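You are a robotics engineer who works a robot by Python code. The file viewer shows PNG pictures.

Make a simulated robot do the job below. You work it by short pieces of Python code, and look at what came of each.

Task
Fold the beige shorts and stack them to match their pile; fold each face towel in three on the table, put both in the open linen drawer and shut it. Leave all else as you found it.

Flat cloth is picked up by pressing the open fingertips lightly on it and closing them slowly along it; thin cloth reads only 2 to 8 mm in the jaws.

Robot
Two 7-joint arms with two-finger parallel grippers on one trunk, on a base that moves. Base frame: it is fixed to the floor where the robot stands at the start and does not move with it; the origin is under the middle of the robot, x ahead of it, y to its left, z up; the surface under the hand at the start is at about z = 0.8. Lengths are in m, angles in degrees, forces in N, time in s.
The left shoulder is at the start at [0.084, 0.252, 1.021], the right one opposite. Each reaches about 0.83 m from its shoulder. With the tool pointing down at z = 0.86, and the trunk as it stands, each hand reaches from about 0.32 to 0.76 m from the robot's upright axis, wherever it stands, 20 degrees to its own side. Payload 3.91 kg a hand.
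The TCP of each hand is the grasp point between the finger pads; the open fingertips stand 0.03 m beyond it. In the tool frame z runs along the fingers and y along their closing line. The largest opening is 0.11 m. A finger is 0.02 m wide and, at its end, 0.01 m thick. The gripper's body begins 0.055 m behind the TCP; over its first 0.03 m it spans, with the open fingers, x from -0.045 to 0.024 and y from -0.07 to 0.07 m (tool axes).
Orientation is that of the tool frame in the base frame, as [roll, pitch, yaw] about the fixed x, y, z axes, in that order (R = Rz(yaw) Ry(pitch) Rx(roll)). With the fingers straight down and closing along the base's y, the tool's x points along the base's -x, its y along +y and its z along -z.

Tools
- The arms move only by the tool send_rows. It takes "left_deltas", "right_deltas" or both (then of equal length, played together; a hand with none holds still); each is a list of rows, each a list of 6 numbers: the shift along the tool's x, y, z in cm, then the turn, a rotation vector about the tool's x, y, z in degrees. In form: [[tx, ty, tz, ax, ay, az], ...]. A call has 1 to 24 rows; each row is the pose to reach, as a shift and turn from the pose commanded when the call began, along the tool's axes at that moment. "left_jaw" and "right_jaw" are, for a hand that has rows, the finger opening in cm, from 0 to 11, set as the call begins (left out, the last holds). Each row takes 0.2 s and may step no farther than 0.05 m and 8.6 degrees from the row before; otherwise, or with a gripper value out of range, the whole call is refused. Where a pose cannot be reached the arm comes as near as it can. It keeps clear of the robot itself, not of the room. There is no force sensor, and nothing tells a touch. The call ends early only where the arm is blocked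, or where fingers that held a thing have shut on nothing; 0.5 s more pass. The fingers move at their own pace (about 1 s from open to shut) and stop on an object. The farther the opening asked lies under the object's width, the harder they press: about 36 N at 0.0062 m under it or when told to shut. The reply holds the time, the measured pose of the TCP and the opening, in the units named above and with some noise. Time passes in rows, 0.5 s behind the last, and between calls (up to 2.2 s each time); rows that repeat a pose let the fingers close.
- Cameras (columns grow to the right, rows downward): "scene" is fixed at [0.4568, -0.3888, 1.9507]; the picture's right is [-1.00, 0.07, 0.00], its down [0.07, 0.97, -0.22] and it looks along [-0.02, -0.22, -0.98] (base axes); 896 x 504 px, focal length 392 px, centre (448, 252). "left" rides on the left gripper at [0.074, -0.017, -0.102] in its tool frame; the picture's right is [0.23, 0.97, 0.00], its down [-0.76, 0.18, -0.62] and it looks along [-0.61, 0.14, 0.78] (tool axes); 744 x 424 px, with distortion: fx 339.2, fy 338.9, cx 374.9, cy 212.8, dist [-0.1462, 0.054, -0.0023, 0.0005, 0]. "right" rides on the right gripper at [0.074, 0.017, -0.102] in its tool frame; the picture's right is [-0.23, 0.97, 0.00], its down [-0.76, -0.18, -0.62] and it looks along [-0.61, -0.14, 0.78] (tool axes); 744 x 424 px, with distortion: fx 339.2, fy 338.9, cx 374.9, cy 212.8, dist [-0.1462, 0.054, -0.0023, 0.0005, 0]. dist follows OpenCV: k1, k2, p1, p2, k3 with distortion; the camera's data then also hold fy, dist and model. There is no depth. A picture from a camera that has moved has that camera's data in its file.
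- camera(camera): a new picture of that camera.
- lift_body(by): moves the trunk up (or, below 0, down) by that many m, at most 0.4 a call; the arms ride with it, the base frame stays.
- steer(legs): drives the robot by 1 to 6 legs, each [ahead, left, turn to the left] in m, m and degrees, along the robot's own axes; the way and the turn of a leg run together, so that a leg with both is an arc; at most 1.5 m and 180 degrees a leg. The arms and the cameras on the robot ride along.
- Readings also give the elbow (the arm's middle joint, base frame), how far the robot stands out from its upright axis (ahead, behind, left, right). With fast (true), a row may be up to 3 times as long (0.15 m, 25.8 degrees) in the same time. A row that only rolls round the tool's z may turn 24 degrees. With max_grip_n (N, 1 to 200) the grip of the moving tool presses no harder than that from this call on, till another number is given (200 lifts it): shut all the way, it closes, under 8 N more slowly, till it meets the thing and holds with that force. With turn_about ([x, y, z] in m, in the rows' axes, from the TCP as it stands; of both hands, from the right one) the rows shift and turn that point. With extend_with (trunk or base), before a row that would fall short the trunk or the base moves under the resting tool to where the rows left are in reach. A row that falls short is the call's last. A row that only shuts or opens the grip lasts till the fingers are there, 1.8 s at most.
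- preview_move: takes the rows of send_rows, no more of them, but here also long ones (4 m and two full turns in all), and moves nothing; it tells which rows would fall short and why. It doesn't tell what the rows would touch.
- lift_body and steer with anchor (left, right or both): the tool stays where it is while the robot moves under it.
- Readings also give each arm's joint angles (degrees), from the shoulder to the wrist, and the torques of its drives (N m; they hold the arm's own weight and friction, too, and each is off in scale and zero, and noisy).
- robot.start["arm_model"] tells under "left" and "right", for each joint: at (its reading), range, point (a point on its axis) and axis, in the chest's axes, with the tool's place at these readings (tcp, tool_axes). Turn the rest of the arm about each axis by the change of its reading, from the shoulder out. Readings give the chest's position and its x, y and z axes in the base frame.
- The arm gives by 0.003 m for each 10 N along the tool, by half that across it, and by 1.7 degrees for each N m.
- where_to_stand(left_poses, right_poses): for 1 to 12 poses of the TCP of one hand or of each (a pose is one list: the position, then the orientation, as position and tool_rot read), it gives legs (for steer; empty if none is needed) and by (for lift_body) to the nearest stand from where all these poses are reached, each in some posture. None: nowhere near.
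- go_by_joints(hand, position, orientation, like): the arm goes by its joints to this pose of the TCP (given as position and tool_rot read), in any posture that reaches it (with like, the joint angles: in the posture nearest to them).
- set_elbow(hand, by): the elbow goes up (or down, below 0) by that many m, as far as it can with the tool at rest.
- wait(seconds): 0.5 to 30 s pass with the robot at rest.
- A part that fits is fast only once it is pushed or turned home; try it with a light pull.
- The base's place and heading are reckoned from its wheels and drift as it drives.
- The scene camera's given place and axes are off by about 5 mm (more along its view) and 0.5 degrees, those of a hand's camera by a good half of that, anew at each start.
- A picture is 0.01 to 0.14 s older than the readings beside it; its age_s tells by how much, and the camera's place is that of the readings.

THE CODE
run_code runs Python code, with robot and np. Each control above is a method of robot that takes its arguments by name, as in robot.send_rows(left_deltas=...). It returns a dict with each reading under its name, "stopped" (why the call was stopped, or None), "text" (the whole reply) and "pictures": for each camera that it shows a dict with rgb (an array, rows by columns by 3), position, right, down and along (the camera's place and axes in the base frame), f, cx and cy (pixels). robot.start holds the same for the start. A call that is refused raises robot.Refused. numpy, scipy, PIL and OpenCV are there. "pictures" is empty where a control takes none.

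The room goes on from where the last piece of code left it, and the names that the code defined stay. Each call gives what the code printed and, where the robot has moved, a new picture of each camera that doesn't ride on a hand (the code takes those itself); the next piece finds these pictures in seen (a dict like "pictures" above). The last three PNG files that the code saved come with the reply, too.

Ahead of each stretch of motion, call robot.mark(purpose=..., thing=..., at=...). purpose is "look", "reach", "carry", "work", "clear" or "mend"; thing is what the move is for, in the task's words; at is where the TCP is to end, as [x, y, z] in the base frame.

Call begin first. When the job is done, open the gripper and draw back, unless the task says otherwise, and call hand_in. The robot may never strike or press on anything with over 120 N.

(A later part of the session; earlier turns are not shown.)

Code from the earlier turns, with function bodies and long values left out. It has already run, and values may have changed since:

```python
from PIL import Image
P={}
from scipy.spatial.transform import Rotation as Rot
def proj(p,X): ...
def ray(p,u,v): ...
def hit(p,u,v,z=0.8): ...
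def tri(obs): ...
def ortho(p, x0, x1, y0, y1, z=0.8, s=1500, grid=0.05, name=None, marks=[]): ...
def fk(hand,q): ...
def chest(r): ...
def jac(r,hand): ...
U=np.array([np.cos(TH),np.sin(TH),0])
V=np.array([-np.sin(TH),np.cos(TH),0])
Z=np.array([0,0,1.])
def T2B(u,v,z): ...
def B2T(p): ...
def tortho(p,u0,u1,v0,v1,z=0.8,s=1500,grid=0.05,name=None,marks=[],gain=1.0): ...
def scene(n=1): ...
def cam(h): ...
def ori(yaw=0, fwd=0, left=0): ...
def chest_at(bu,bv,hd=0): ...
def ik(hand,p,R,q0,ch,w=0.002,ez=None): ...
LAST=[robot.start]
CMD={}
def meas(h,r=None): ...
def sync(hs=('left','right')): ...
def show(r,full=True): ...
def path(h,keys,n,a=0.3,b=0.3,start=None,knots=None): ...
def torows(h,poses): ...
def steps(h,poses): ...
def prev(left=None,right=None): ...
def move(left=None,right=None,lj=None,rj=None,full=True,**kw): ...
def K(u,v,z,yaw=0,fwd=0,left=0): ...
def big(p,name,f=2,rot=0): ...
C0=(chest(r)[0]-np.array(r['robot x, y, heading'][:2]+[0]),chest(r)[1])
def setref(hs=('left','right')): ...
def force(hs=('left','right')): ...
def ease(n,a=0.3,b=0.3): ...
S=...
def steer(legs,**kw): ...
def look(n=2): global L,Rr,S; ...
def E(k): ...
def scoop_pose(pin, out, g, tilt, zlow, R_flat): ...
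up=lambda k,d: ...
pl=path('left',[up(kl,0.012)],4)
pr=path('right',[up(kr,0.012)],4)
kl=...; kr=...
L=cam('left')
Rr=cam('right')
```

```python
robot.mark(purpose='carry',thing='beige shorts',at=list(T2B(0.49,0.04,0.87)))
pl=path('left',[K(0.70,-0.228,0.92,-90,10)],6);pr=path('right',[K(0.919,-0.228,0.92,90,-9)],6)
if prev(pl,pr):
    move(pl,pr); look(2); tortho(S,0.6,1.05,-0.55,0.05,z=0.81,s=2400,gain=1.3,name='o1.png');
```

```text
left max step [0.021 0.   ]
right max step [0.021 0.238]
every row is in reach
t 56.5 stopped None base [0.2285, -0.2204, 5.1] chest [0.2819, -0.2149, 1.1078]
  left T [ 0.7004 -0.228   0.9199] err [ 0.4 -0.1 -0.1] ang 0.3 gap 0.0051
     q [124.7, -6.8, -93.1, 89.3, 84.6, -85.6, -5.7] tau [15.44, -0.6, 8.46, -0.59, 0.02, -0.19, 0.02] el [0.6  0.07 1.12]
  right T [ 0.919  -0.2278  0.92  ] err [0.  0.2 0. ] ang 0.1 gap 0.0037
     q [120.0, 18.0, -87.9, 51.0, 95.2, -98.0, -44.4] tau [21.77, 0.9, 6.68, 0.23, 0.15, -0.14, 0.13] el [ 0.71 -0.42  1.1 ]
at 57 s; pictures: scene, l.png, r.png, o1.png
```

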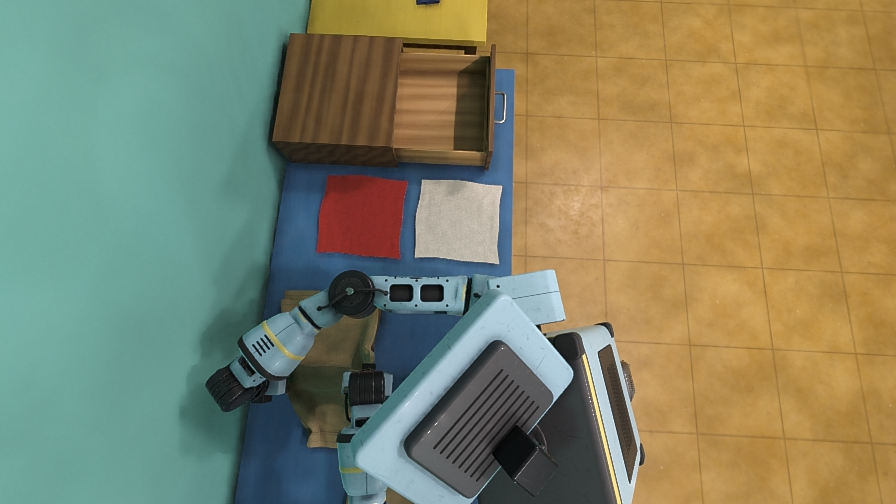

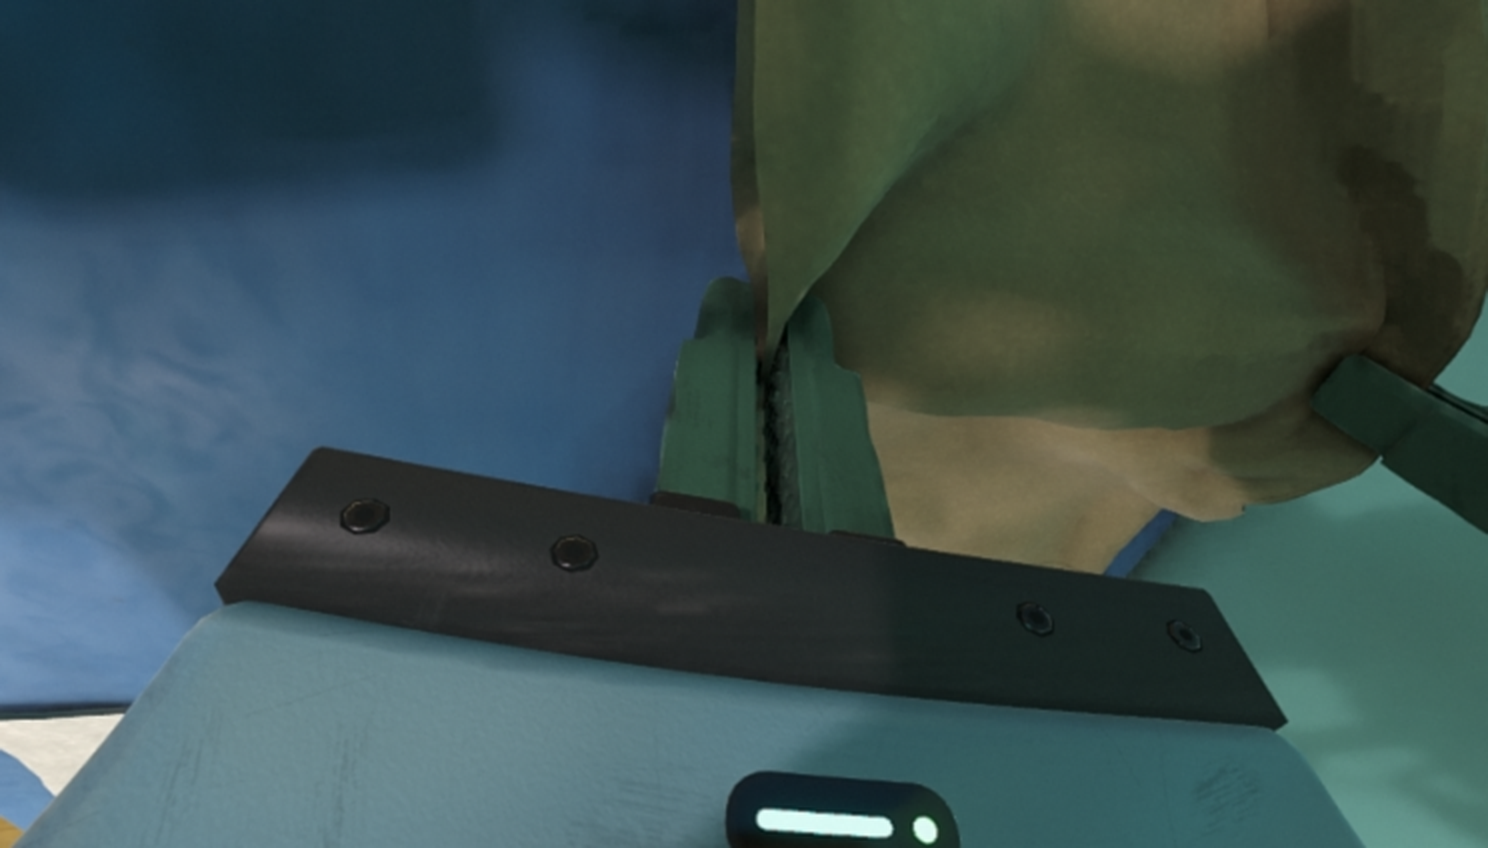

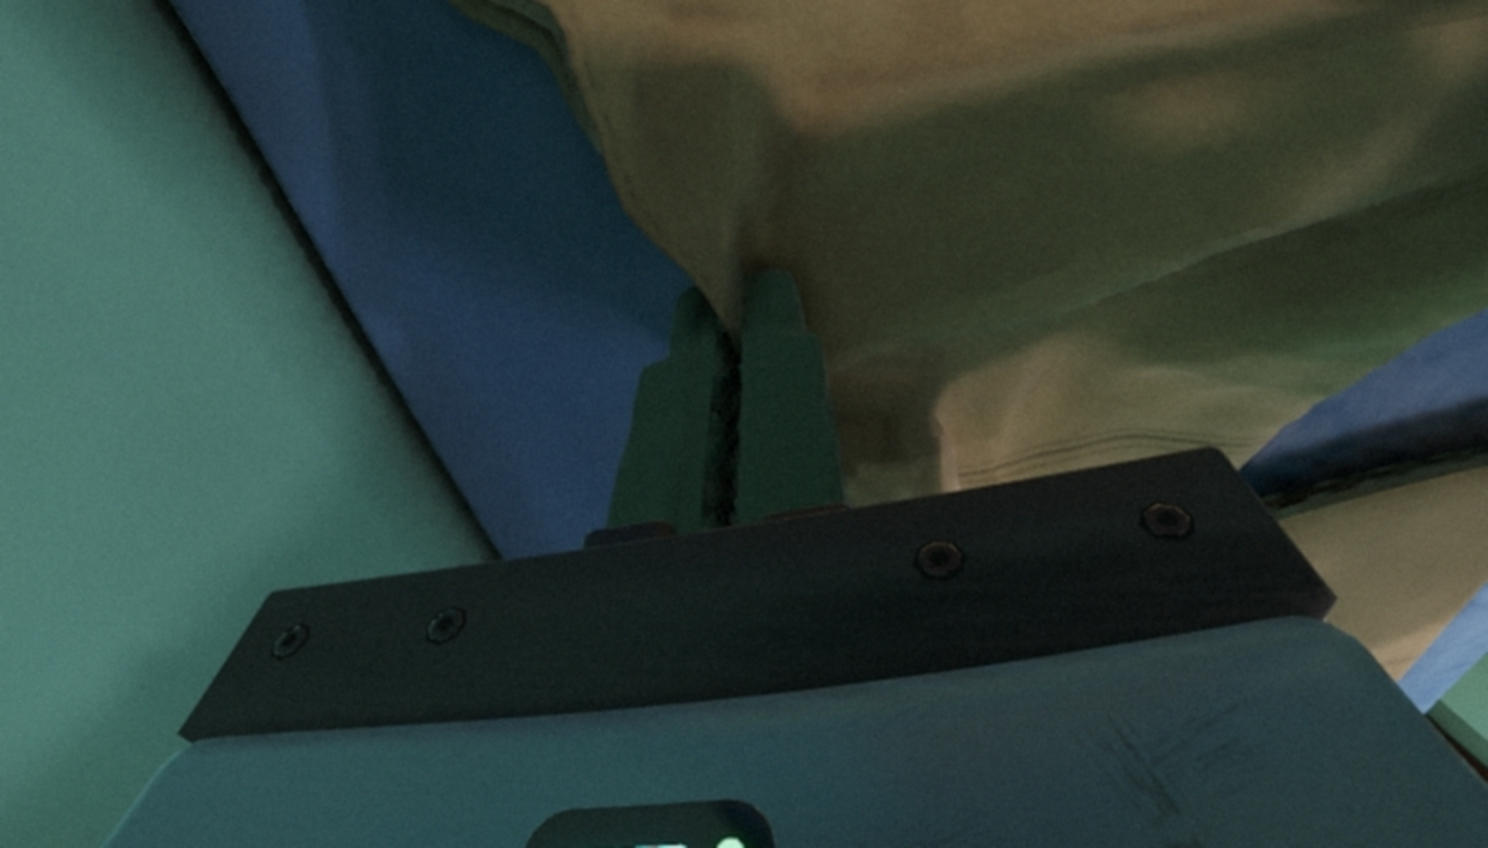

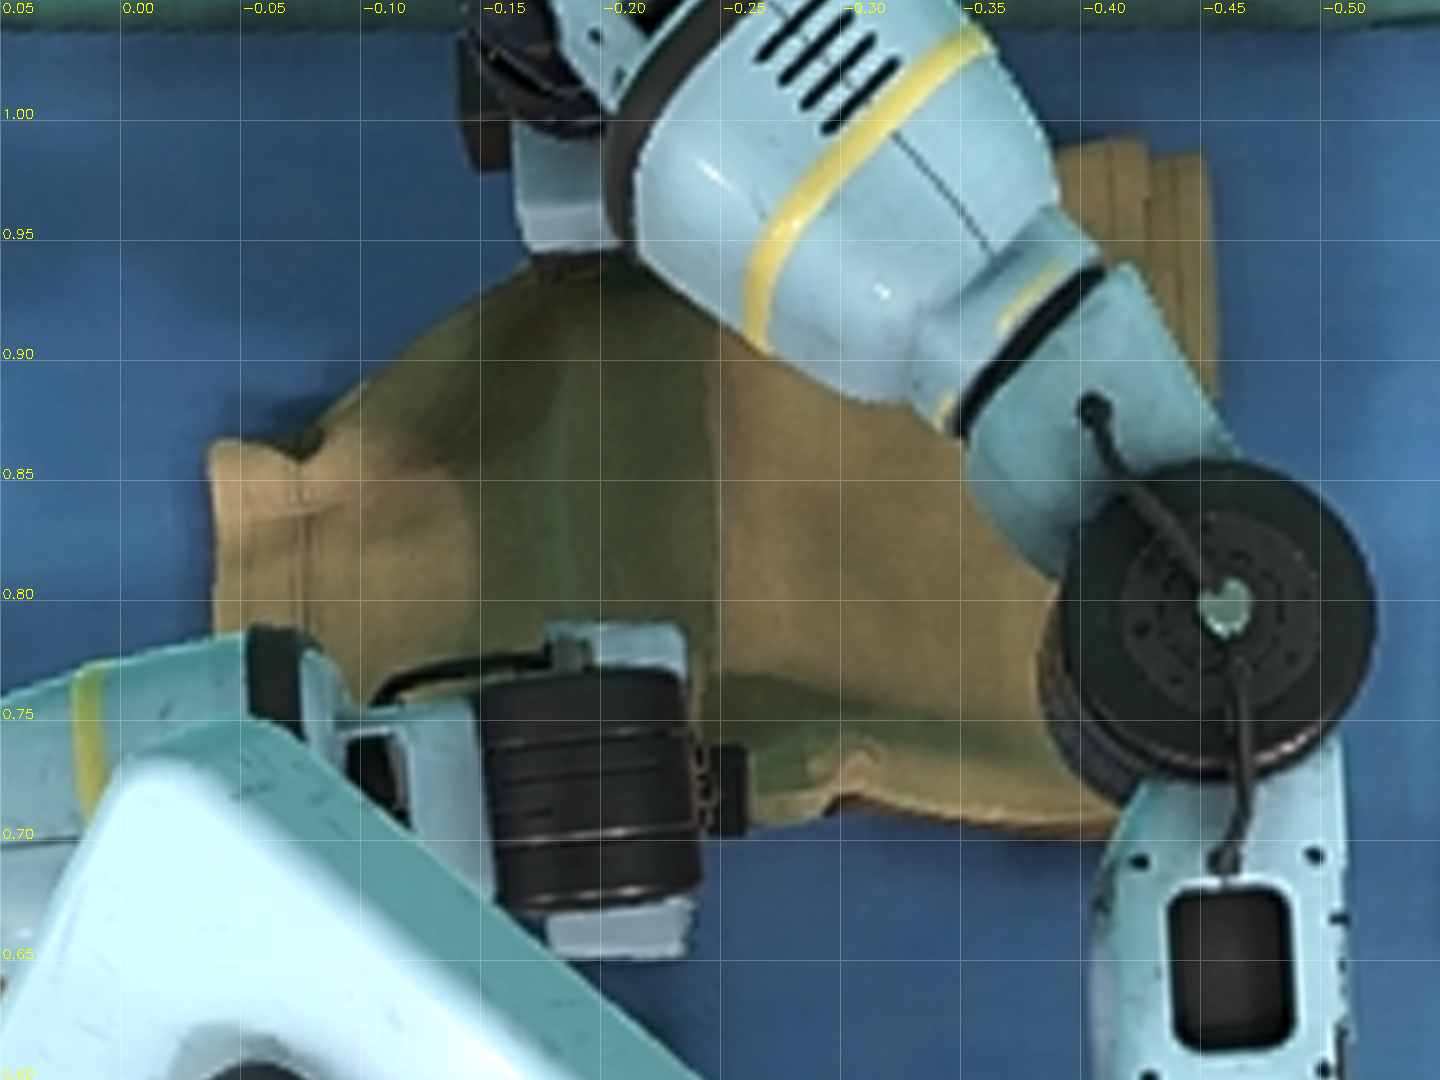

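```python
n=12
for du in [0.08,0.05]:
    pl=path('left',[K(0.70-du*0.25,-0.228,1.03,-90,8),K(0.70-du,-0.228,1.135,-90,7)],n)
    pr=path('right',[K(0.916-du*0.25,-0.228,1.03,90,-3),K(0.913-du,-0.228,1.135,90,0)],n)
    if prev(pl,pr):
        move(pl,pr); look(2); Image.fromarray(S['rgb']).crop((180,230,510,504)).resize((1320,1096),Image.LANCZOS).save('s.png'); break
```

```text
left max step [0.028 0.495]
right max step [0.028 1.47 ]
left hand would fall short: row 9, 10, 11, 12 (row 9: the arm would meet the robot's body; short by 0.015 m and 0.0 degrees; the last pose is in reach with the trunk moved by 0.05 m; with extend_with the robot looks for a place from which the rows are in reach)
left max step [0.026 0.477]
right max step [0.027 1.417]
left hand would fall short: row 10, 11, 12 (row 10: the arm would meet the robot's body; short by 0.019 m and 0.0 degrees; the last pose is in reach with the trunk moved by 0.05 m; with extend_with the robot looks for a place from which the rows are in reach)
at 57 s; pictures: scene
```

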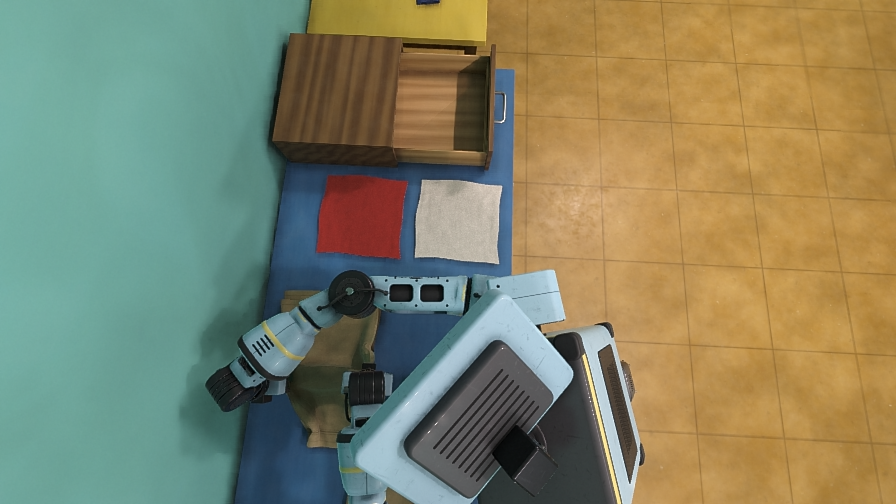

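```python
n=8; du=0.05
pl=path('left',[K(0.70-du,-0.228,1.045,-90,7)],n)
pr=path('right',[K(0.914-du,-0.228,1.045,90,-2)],n)
if prev(pl,pr):
    move(pl,pr,full=False)
    r=robot.lift_body(by=0.095); LAST[0]=r; sync(); show(r); print(r['chest axes'],r['trunk travel left (down, up)'])
    look(2); Image.fromarray(S['rgb']).crop((180,230,510,504)).resize((1320,1096),Image.LANCZOS).save('s.png')
```

```text
left max step [0.024 0.536]
right max step [0.024 1.25 ]
every row is in reach
t 58.6 stopped None base [0.2285, -0.2204, 5.1] chest [0.2821, -0.2147, 1.1068]
  left T [ 0.65   -0.2281  1.0452] err [ 0.  -0.1  0.2] ang 0.3 gap 0.0051
  right T [ 0.8639 -0.2282  1.0452] err [-0.1 -0.2  0.2] ang 0.3 gap 0.0037
t 60.4 stopped None base [0.2285, -0.2204, 5.1] chest [0.254, -0.2177, 1.2068]
  left T [ 0.6513 -0.228   1.1384] err [0. 0. 0.] ang 0.0 gap 0.0051
     q [110.8, -9.1, -69.2, 88.6, 83.5, -110.1, -6.6] tau [16.06, -1.61, 8.58, 1.03, 0.27, -0.27, -0.02] el [0.58 0.06 1.22]
  right T [ 0.8649 -0.2285  1.1374] err [0. 0. 0.] ang 0.0 gap 0.0037
     q [108.7, 19.7, -62.8, 65.1, 79.2, -115.1, -34.4] tau [21.58, 1.32, 7.08, 2.03, 0.02, -0.03, 0.19] el [ 0.68 -0.44  1.21]
[[0.9388, 0.0824, -0.3346], [-0.0874, 0.9962, 0.0002], [0.3333, 0.029, 0.9424]] [-0.457, 0.058]
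at 61 s; pictures: scene, l.png, r.png, s.png
```

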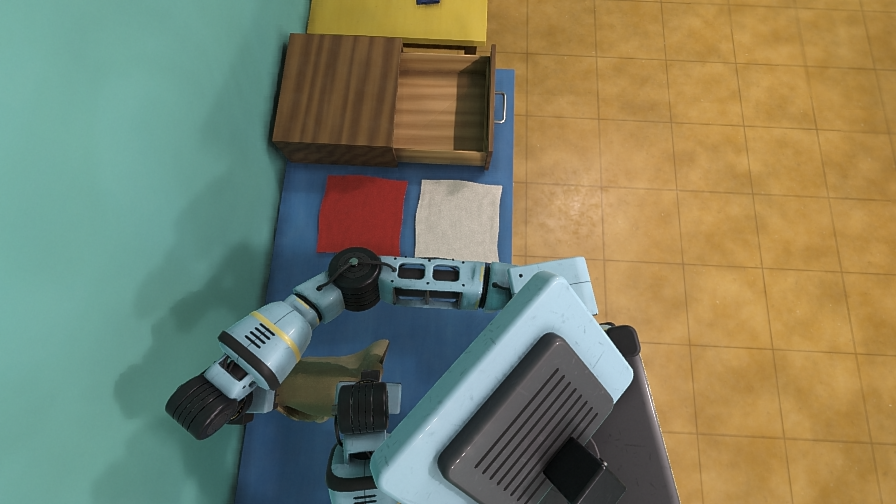

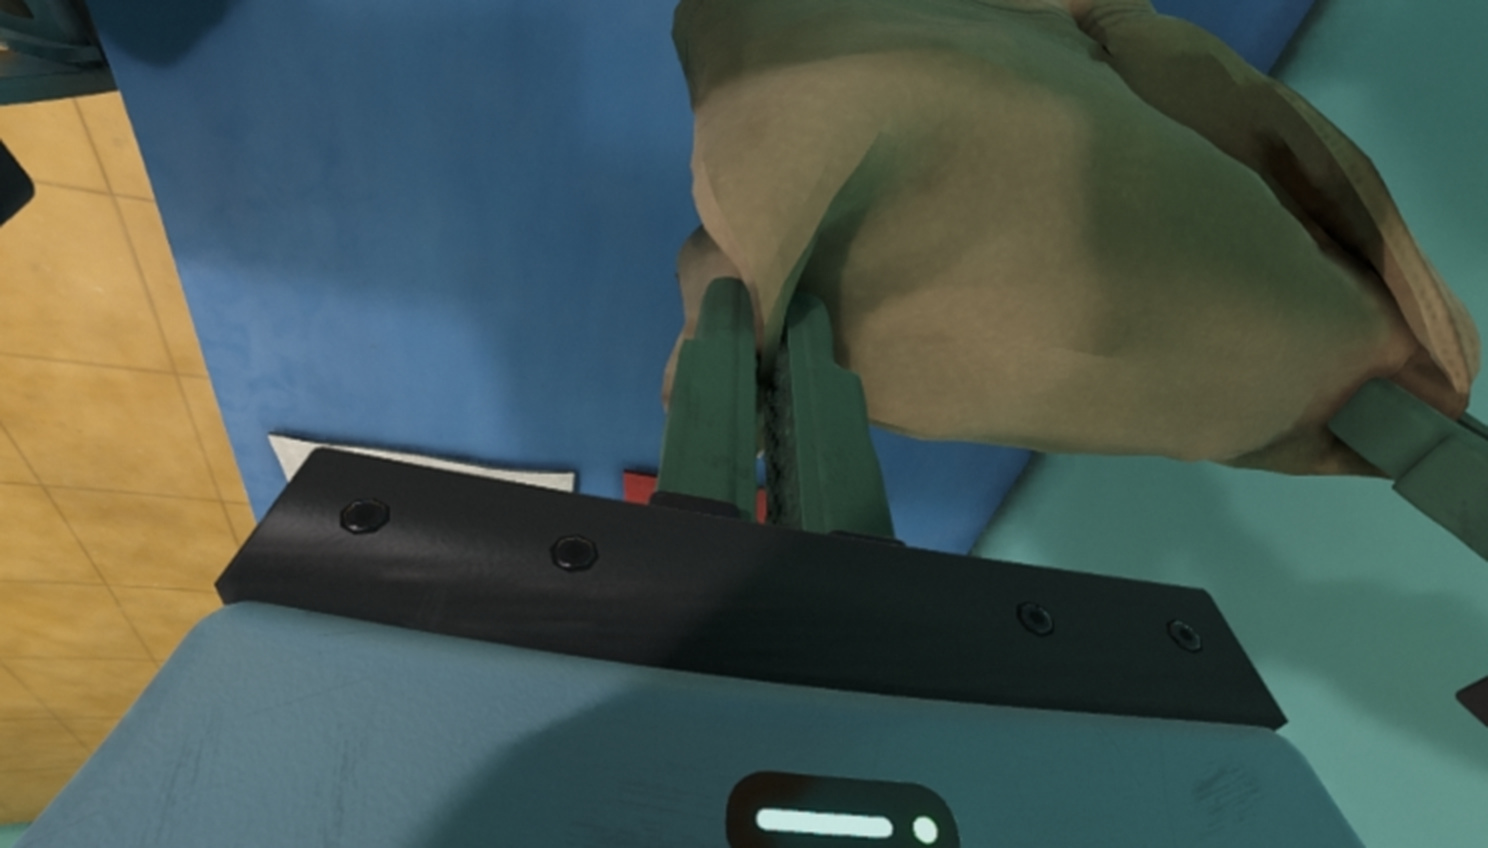

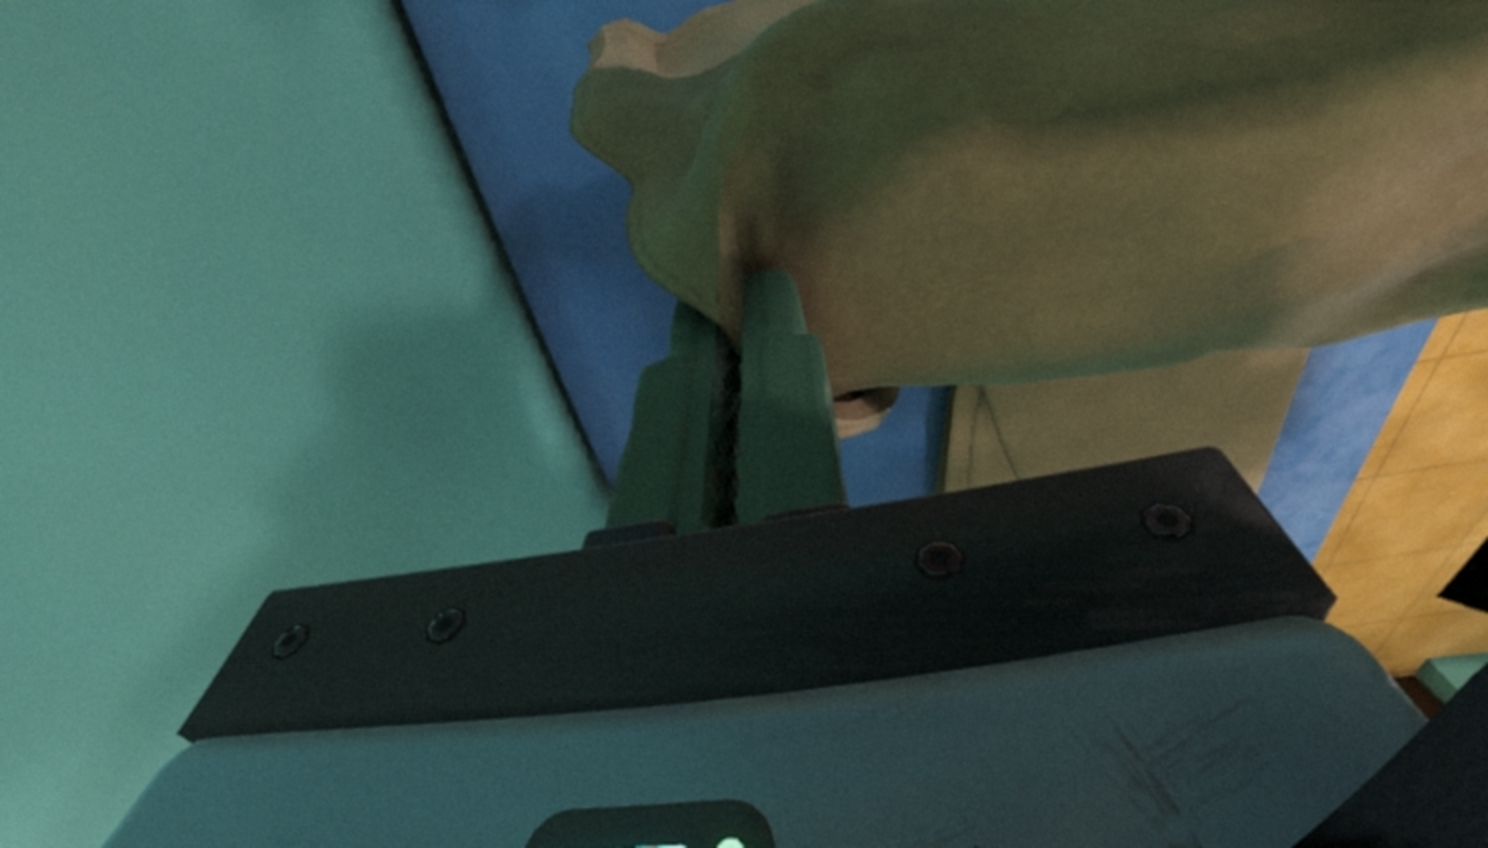

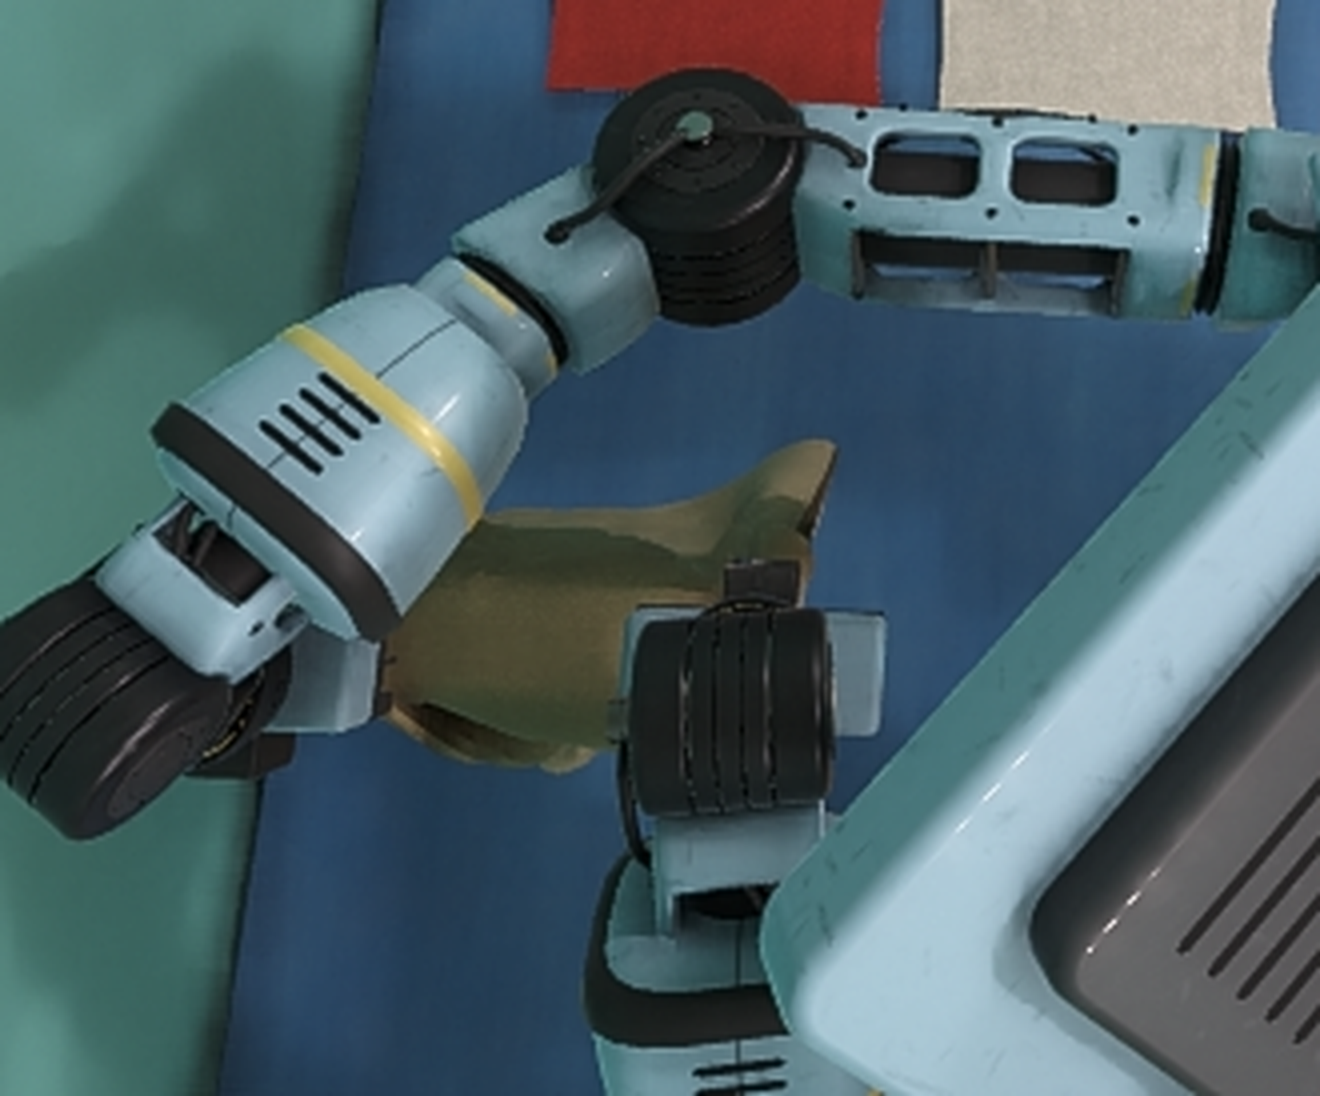

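```python
def KT(u,v,z,yaw=0,fwd=0,left=0):
    R=ori(yaw,fwd,left); return (T2B(u,v,z)-0.03*R[:,2],R)
for px,z in [((388,340),0.88),((330,358),0.87),((310,421),1.0),((300,359),0.87)]: print(B2T(hit(S,*px,z)))
n=8
pl=path('left',[KT(0.645,-0.10,1.108,-90,5,24)],n)
pr=path('right',[KT(0.853,-0.10,1.108,90,0,24)],n)
if prev(pl,pr):
    move(pl,pr)
    look(2); Image.fromarray(S['rgb']).crop((180,280,460,504)).resize((1400,1120),Image.LANCZOS).save('s.png')
```

```text
[ 0.6616 -0.3266  0.88  ]
[ 0.8133 -0.272   0.87  ]
[ 0.8046 -0.1394  1.    ]
[ 0.8927 -0.2653  0.87  ]
left max step [0.021 4.278]
right max step [0.021 4.286]
every row is in reach
t 64.9 stopped None base [0.2285, -0.2204, 5.1] chest [0.2541, -0.2173, 1.2057]
  left T [ 0.6426 -0.1115  1.1368] err [0.1 0.7 1.5] ang 0.3 gap 0.0051
     q [135.6, 1.0, -96.8, 96.0, 106.1, -104.5, -10.2] tau [14.53, 2.21, 7.4, -2.38, -0.01, -0.61, -0.02] el [0.54 0.11 1.34]
  right T [ 0.8529 -0.1119  1.1383] err [-0.   0.3  2.9] ang 0.3 gap 0.0037
     q [108.7, 16.9, -66.1, 67.5, 90.9, -90.0, -27.5] tau [21.1, 0.89, 7.52, 1.37, 0.29, 0.36, 0.08] el [ 0.68 -0.43  1.21]
at 66 s; pictures: scene, l.png, r.png, s.png
```

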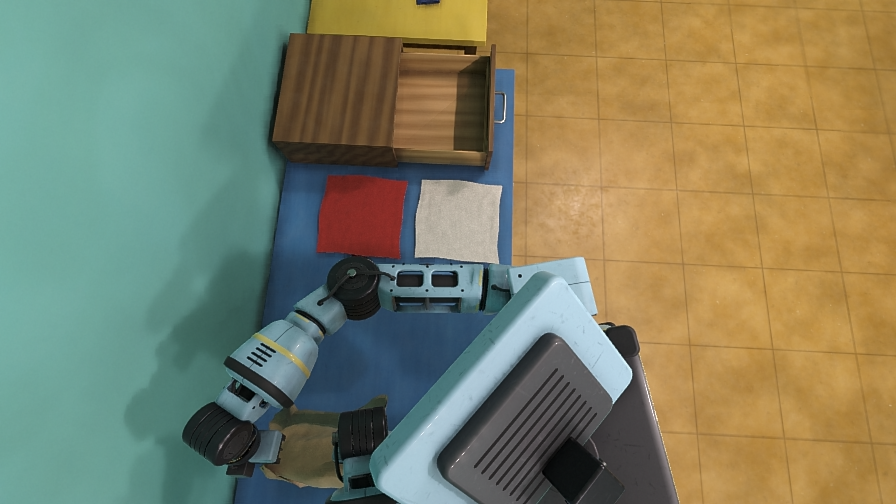

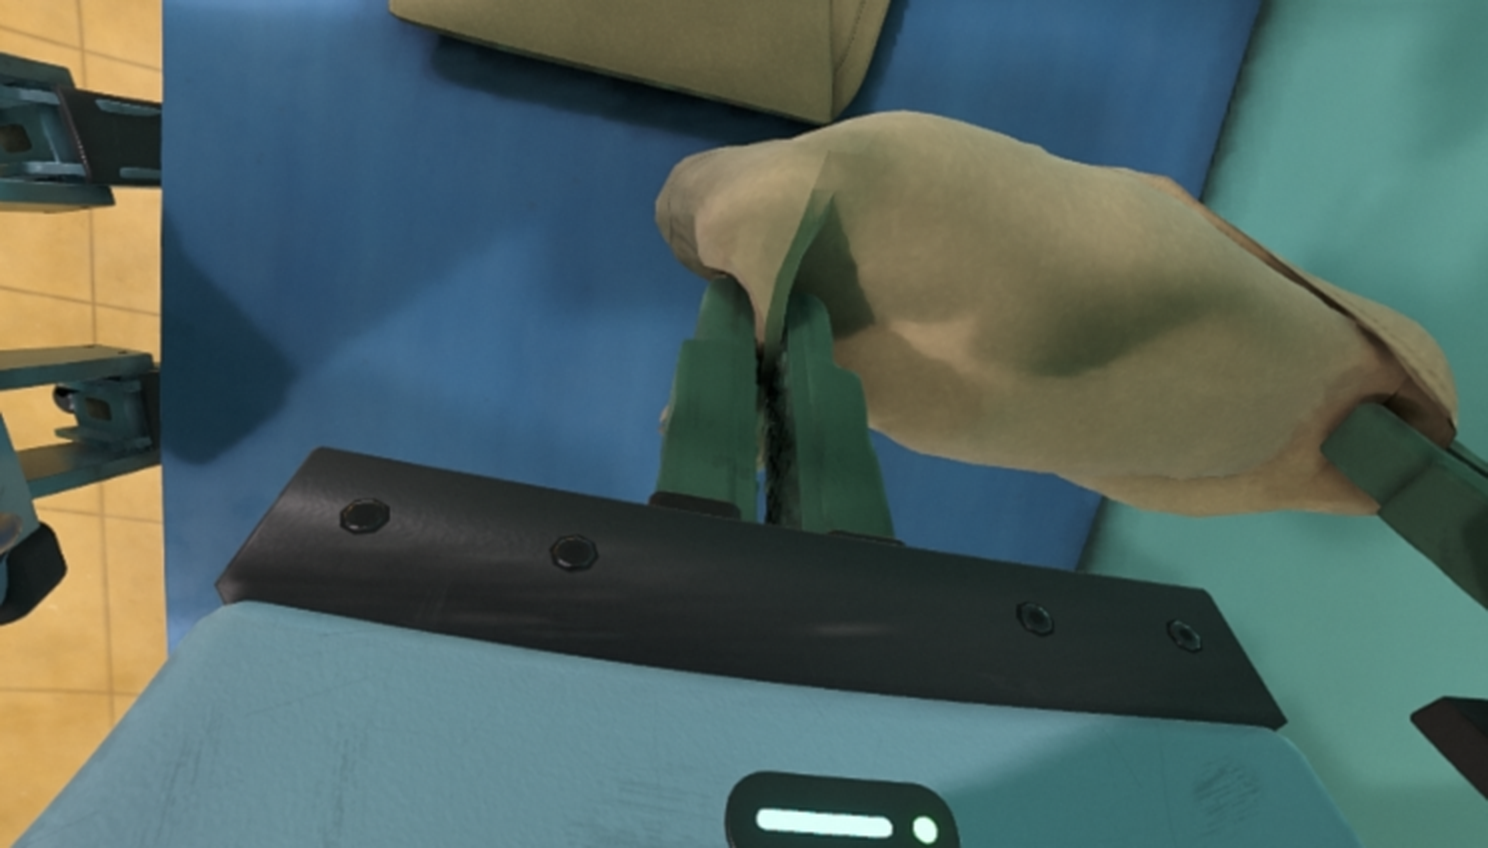

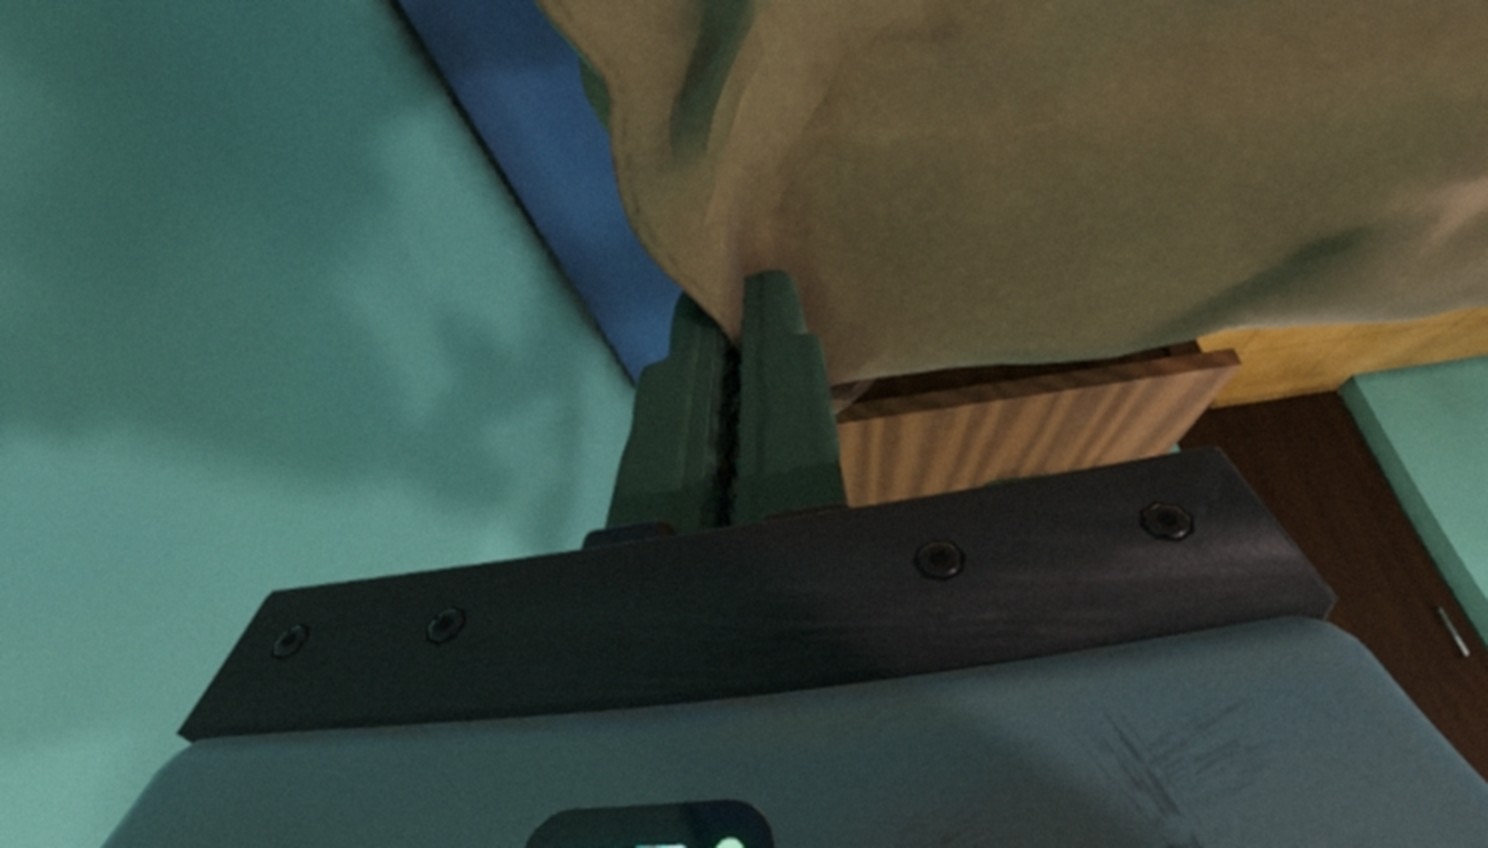

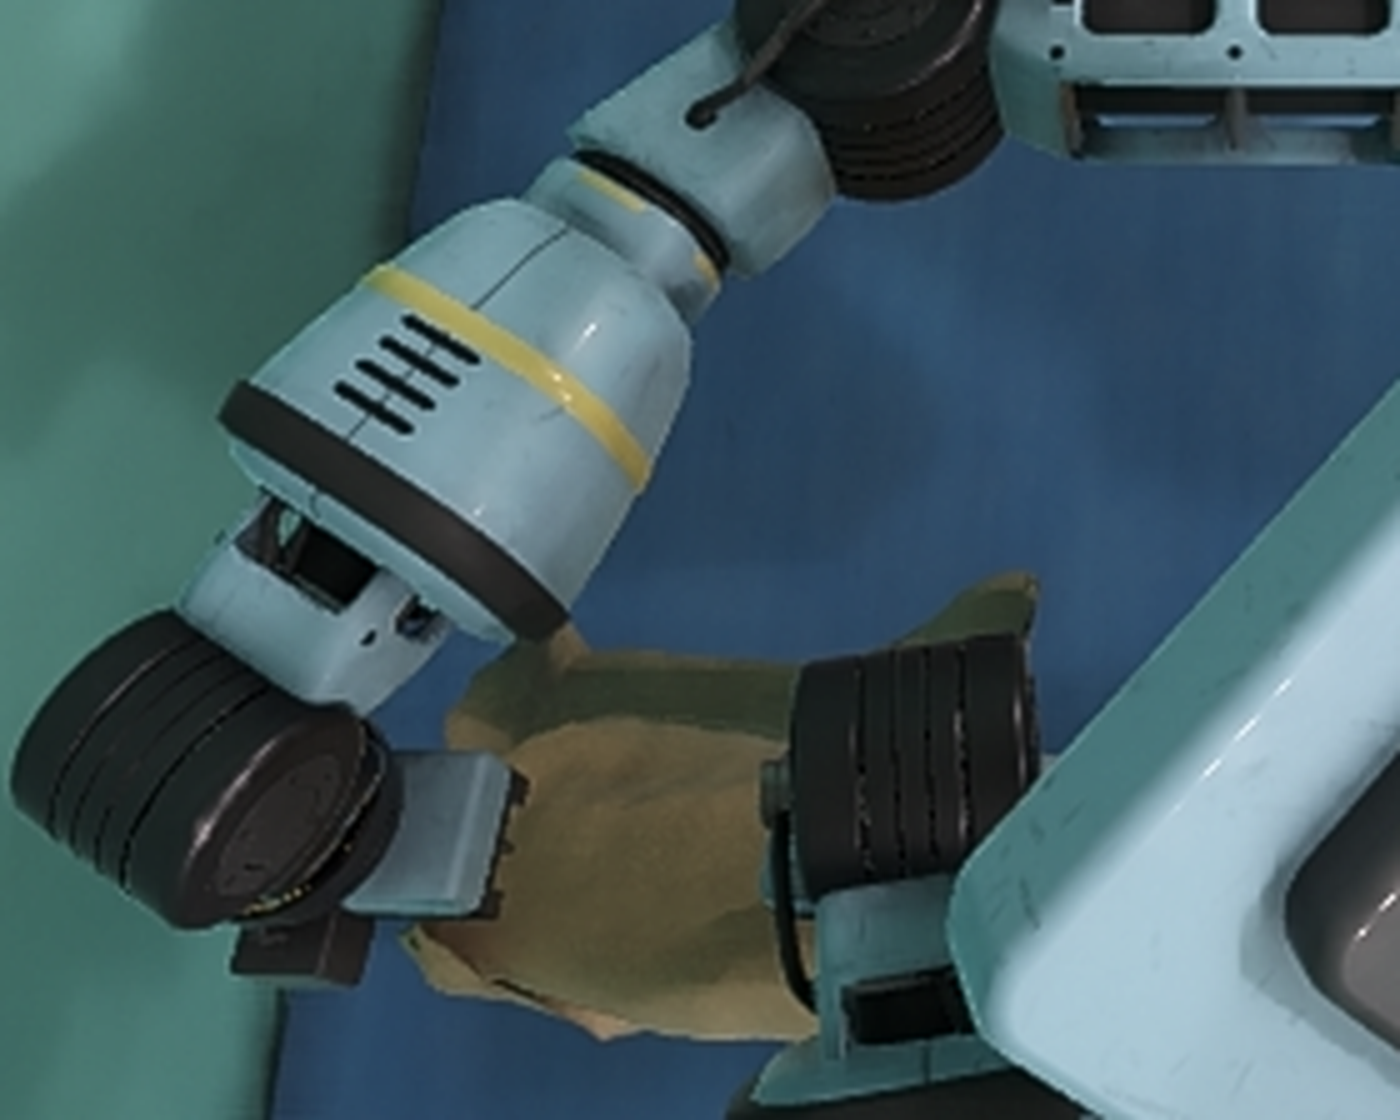

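```python
for px in [(1240,362),(1232,350),(840,425),(840,412),(1010,482),(1340,385),(1200,345)]:
    print(px,[B2T(hit(Rr,px[0]/2,px[1]/2,z)).round(3) for z in (0.0,0.7,0.8,0.9)])
for px in [(1488,510),(1270,665),(1488,445),(1235,628)]:
    print('L0',px,[B2T(hit(P['left'],px[0]/2,px[1]/2,z)).round(3) for z in (0.7,0.8,0.9)])
for px,z in [((1030,575),0.88),((700,660),0.87),((560,625),0.87),((450,715),0.87),((700,1035),1.08)]: print(B2T(hit(S,180+px[0]/5,280+px[1]/5,z)))
tortho(L,0.3,1.05,-0.2,0.15,z=0.815,s=1500,name='o2.png')
tortho(Rr,0.0,1.1,0.2,1.4,z=0.8,s=1000,name='o3.png',gain=1.4,grid=0.1);
```

```text
(1240, 362) [array([-0.719,  2.214,  0.   ]), array([0.185, 0.796, 0.7  ]), array([0.315, 0.593, 0.8  ]), array([0.444, 0.391, 0.9  ])]
(1232, 350) [array([-0.64 ,  2.102,  0.   ]), array([0.219, 0.749, 0.7  ]), array([0.341, 0.556, 0.8  ]), array([0.464, 0.363, 0.9  ])]
(840, 425) [array([0.867, 2.149, 0.   ]), array([0.848, 0.769, 0.7  ]), array([0.845, 0.572, 0.8  ]), array([0.843, 0.375, 0.9  ])]
(840, 412) [array([ 0.857,  2.043, -0.   ]), array([0.844, 0.724, 0.7  ]), array([0.842, 0.536, 0.8  ]), array([0.84 , 0.348, 0.9  ])]
(1010, 482) [array([0.078, 3.106, 0.   ]), array([0.518, 1.169, 0.7  ]), array([0.581, 0.892, 0.8  ]), array([0.644, 0.615, 0.9  ])]
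(1340, 385) [array([-1.34 ,  2.616,  0.   ]), array([-0.074,  0.964,  0.7  ]), array([0.107, 0.728, 0.8  ]), array([0.288, 0.492, 0.9  ])]
(1200, 345) [array([-0.485,  2.018,  0.   ]), array([0.283, 0.714, 0.7  ]), array([0.393, 0.528, 0.8  ]), array([0.503, 0.341, 0.9  ])]
L0 (1488, 510) [array([0.559, 0.709, 0.7  ]), array([0.52 , 0.511, 0.8  ]), array([0.48 , 0.313, 0.9  ])]
L0 (1270, 665) [array([0.791, 0.727, 0.7  ]), array([0.684, 0.524, 0.8  ]), array([0.577, 0.32 , 0.9  ])]
L0 (1488, 445) [array([0.512, 0.637, 0.7  ]), array([0.487, 0.46 , 0.8  ]), array([0.461, 0.283, 0.9  ])]
L0 (1235, 628) [array([0.752, 0.634, 0.7  ]), array([0.656, 0.458, 0.8  ]), array([0.561, 0.282, 0.9  ])]
[ 0.6548 -0.188   0.88  ]
[ 0.823  -0.1364  0.87  ]
[ 0.8977 -0.1497  0.87  ]
[ 0.948  -0.1034  0.87  ]
[ 0.743  -0.0336  1.08  ]
at 66 s; pictures: o2.png, o3.png
```

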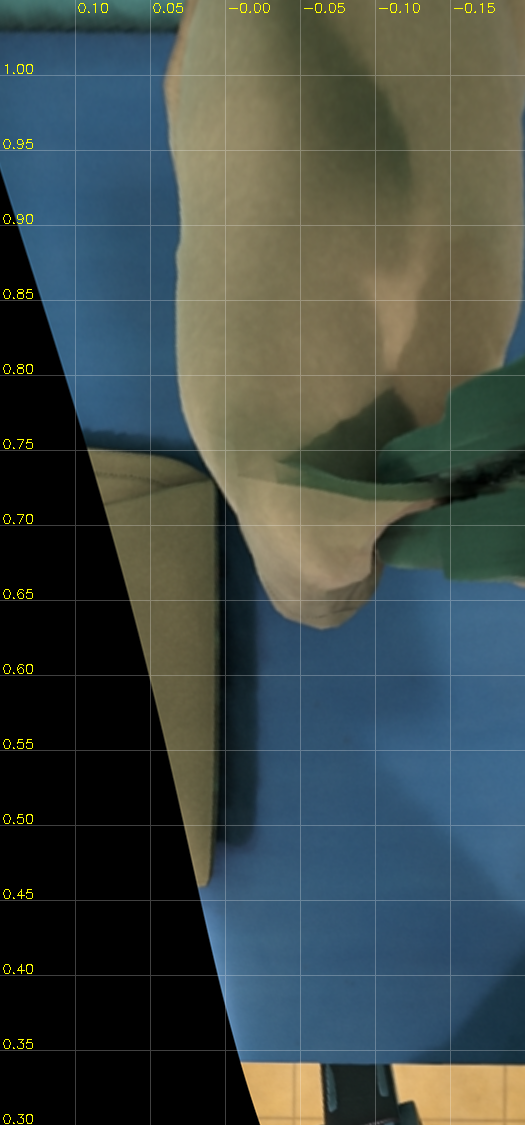

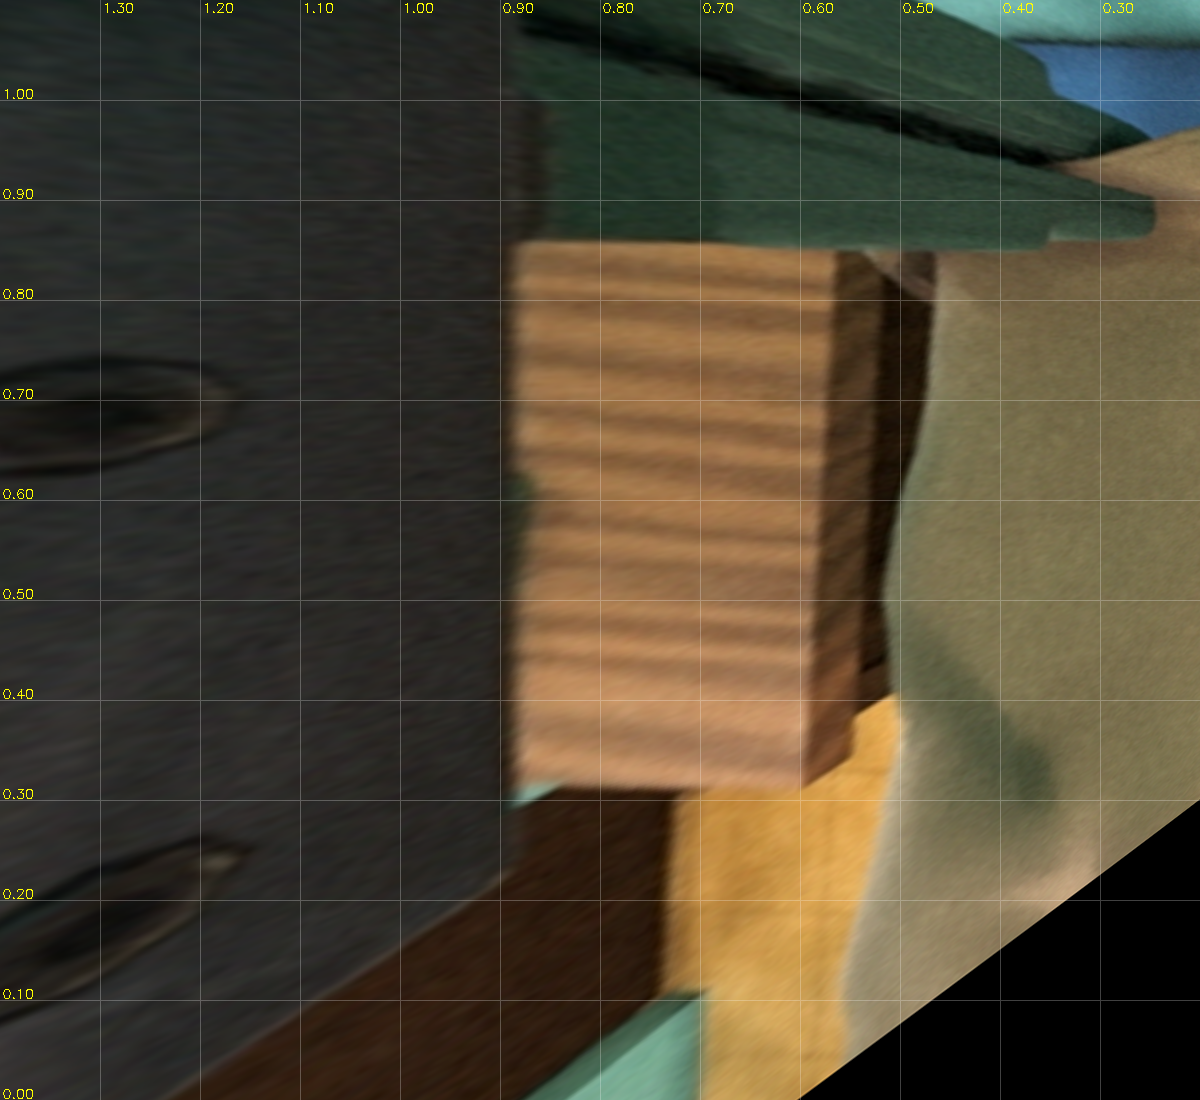

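```python
def base_now():
    x,y,h=LAST[0]['robot x, y, heading']; return B2T([x,y,0])[:2],h
def upd_chest():
    global C0
    x,y,h=LAST[0]['robot x, y, heading']; Rz=Rot.from_euler('z',-h,degrees=True).as_matrix()
    c,C=chest(LAST[0]); C0=(Rz@(c-np.array([x,y,0])),Rz@C)
upd_chest(); print(base_now(),C0[0])
uL,uR=0.491,0.699
def lay(v,h,lf): return KT(uL,v,0.821+h,-90,5,lf),KT(uR,v,0.821+h,90,0,lf)
A=[(0.36,0.287,24),(0.33,0.225,24)]; Bp=[(0.25,0.215,24),(0.215,0.175,22),(0.15,0.12,16),(0.09,0.065,8),(0.052,0.025,3)]
for bu,bv,hd in [(0.11,0.10,5),(0.11,0.07,5),(0.13,0.07,0),(0.13,0.09,0)]:
    print(bu,bv,hd)
    for i,h in enumerate(['left','right']):
        q=np.array(LAST[0][h+'_joint angles'])
        for ps,dv in ((A,0.08),(Bp,0)):
            for p in ps:
                q,e,el=ik(h,*lay(*p)[i],q,chest_at(bu,bv+dv,hd))
                if p in (A[0],Bp[0],Bp[2],Bp[-1]): print('   ',h,p,q.round(0),round(e,2),B2T(el).round(2))
```

```text
(array([ 0.2543, -0.19  ]), 5.1) [0.0258 0.0008 1.2057]
0.11 0.1 5
    left (0.36, 0.287, 24) [ 136.   16.  -99.  109.  104. -104.  -13.] 0.0 [0.38 0.56 1.34]
    left (0.25, 0.215, 24) [ 130.   10. -103.  109.   98.  -99.   -7.] 0.0 [0.4  0.45 1.31]
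    left (0.15, 0.12, 16) [ 118.   -3. -106.   99.   91.  -88.   -1.] 0.0 [0.43 0.38 1.24]
    left (0.052, 0.025, 3) [ 106.  -12. -110.   87.   81.  -74.   -0.] 0.0 [0.43 0.33 1.17]
    right (0.36, 0.287, 24) [111.   2. -68.  52.  89. -87. -28.] 0.0 [0.53 0.03 1.22]
    right (0.25, 0.215, 24) [103.  10. -70.  63.  86. -82. -26.] 0.0 [ 0.54 -0.09  1.17]
    right (0.15, 0.12, 16) [ 96.  22. -75.  75.  82. -82. -28.] 0.0 [ 0.53 -0.17  1.13]
    right (0.052, 0.025, 3) [ 91.  29. -82.  76.  76. -82. -31.] 0.0 [ 0.52 -0.21  1.1 ]
0.11 0.07 5
    left (0.36, 0.287, 24) [ 136.   21.  -99.  111.  102. -104.  -15.] 0.0 [0.36 0.56 1.34]
    left (0.25, 0.215, 24) [ 130.   15. -104.  112.   97.  -99.   -9.] 0.0 [0.39 0.45 1.3 ]
    left (0.15, 0.12, 16) [ 118.    2. -106.  104.   89.  -89.   -1.] 0.0 [0.43 0.38 1.24]
    left (0.052, 0.025, 3) [ 105.   -7. -109.   92.   79.  -74.   -0.] 0.0 [0.43 0.33 1.16]
    right (0.36, 0.287, 24) [113.  -4. -68.  43.  89. -86. -31.] 0.0 [0.52 0.04 1.23]
    right (0.25, 0.215, 24) [104.   4. -71.  56.  86. -81. -28.] 0.0 [ 0.53 -0.09  1.18]
    right (0.15, 0.12, 16) [ 97.  18. -76.  71.  82. -81. -27.] 0.0 [ 0.53 -0.17  1.13]
    right (0.052, 0.025, 3) [ 92.  24. -83.  73.  76. -82. -30.] 0.0 [ 0.52 -0.21  1.1 ]
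0.13 0.07 0
    left (0.36, 0.287, 24) [ 138.   28.  -99.  120.  105. -105.   -8.] 0.0 [0.4  0.57 1.34]
    left (0.25, 0.215, 24) [ 131.   21. -104.  120.   99.  -99.   -1.] 0.0 [0.43 0.46 1.31]
    left (0.15, 0.12, 16) [ 119.    8. -107.  112.   89.  -89.    6.] 0.0 [0.47 0.38 1.24]
    left (0.052, 0.025, 3) [ 106.   -1. -110.  100.   78.  -75.    8.] 0.0 [0.48 0.33 1.17]
    right (0.36, 0.287, 24) [114. -11. -68.  39.  89. -86. -32.] 0.0 [0.51 0.04 1.23]
    right (0.25, 0.215, 24) [105.  -2. -71.  54.  86. -81. -28.] 0.0 [ 0.53 -0.09  1.18]
    right (0.15, 0.12, 16) [ 97.  11. -77.  69.  82. -81. -27.] 0.0 [ 0.53 -0.17  1.13]
    right (0.052, 0.025, 3) [ 92.  18. -85.  72.  76. -82. -30.] 0.0 [ 0.52 -0.21  1.1 ]
0.13 0.09 0
    left (0.36, 0.287, 24) [ 138.   24.  -99.  118.  106. -104.   -7.] 0.0 [0.41 0.57 1.34]
    left (0.25, 0.215, 24) [ 131.   18. -104.  118.  100.  -99.    0.] 0.0 [0.44 0.46 1.31]
    left (0.15, 0.12, 16) [ 119.    4. -107.  109.   91.  -88.    7.] 0.0 [0.47 0.38 1.24]
    left (0.052, 0.025, 3) [ 106.   -5. -110.   97.   79.  -74.    8.] 0.0 [0.48 0.33 1.17]
    right (0.36, 0.287, 24) [112.  -7. -68.  47.  89. -86. -30.] 0.0 [0.52 0.03 1.23]
    right (0.25, 0.215, 24) [104.   1. -71.  59.  86. -82. -27.] 0.0 [ 0.53 -0.09  1.18]
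    right (0.15, 0.12, 16) [ 97.  15. -77.  72.  82. -81. -28.] 0.0 [ 0.53 -0.17  1.13]
    right (0.052, 0.025, 3) [ 92.  21. -84.  74.  76. -82. -30.] 0.0 [ 0.52 -0.21  1.1 ]
at 66 s; pictures: none, as the robot has not moved
```

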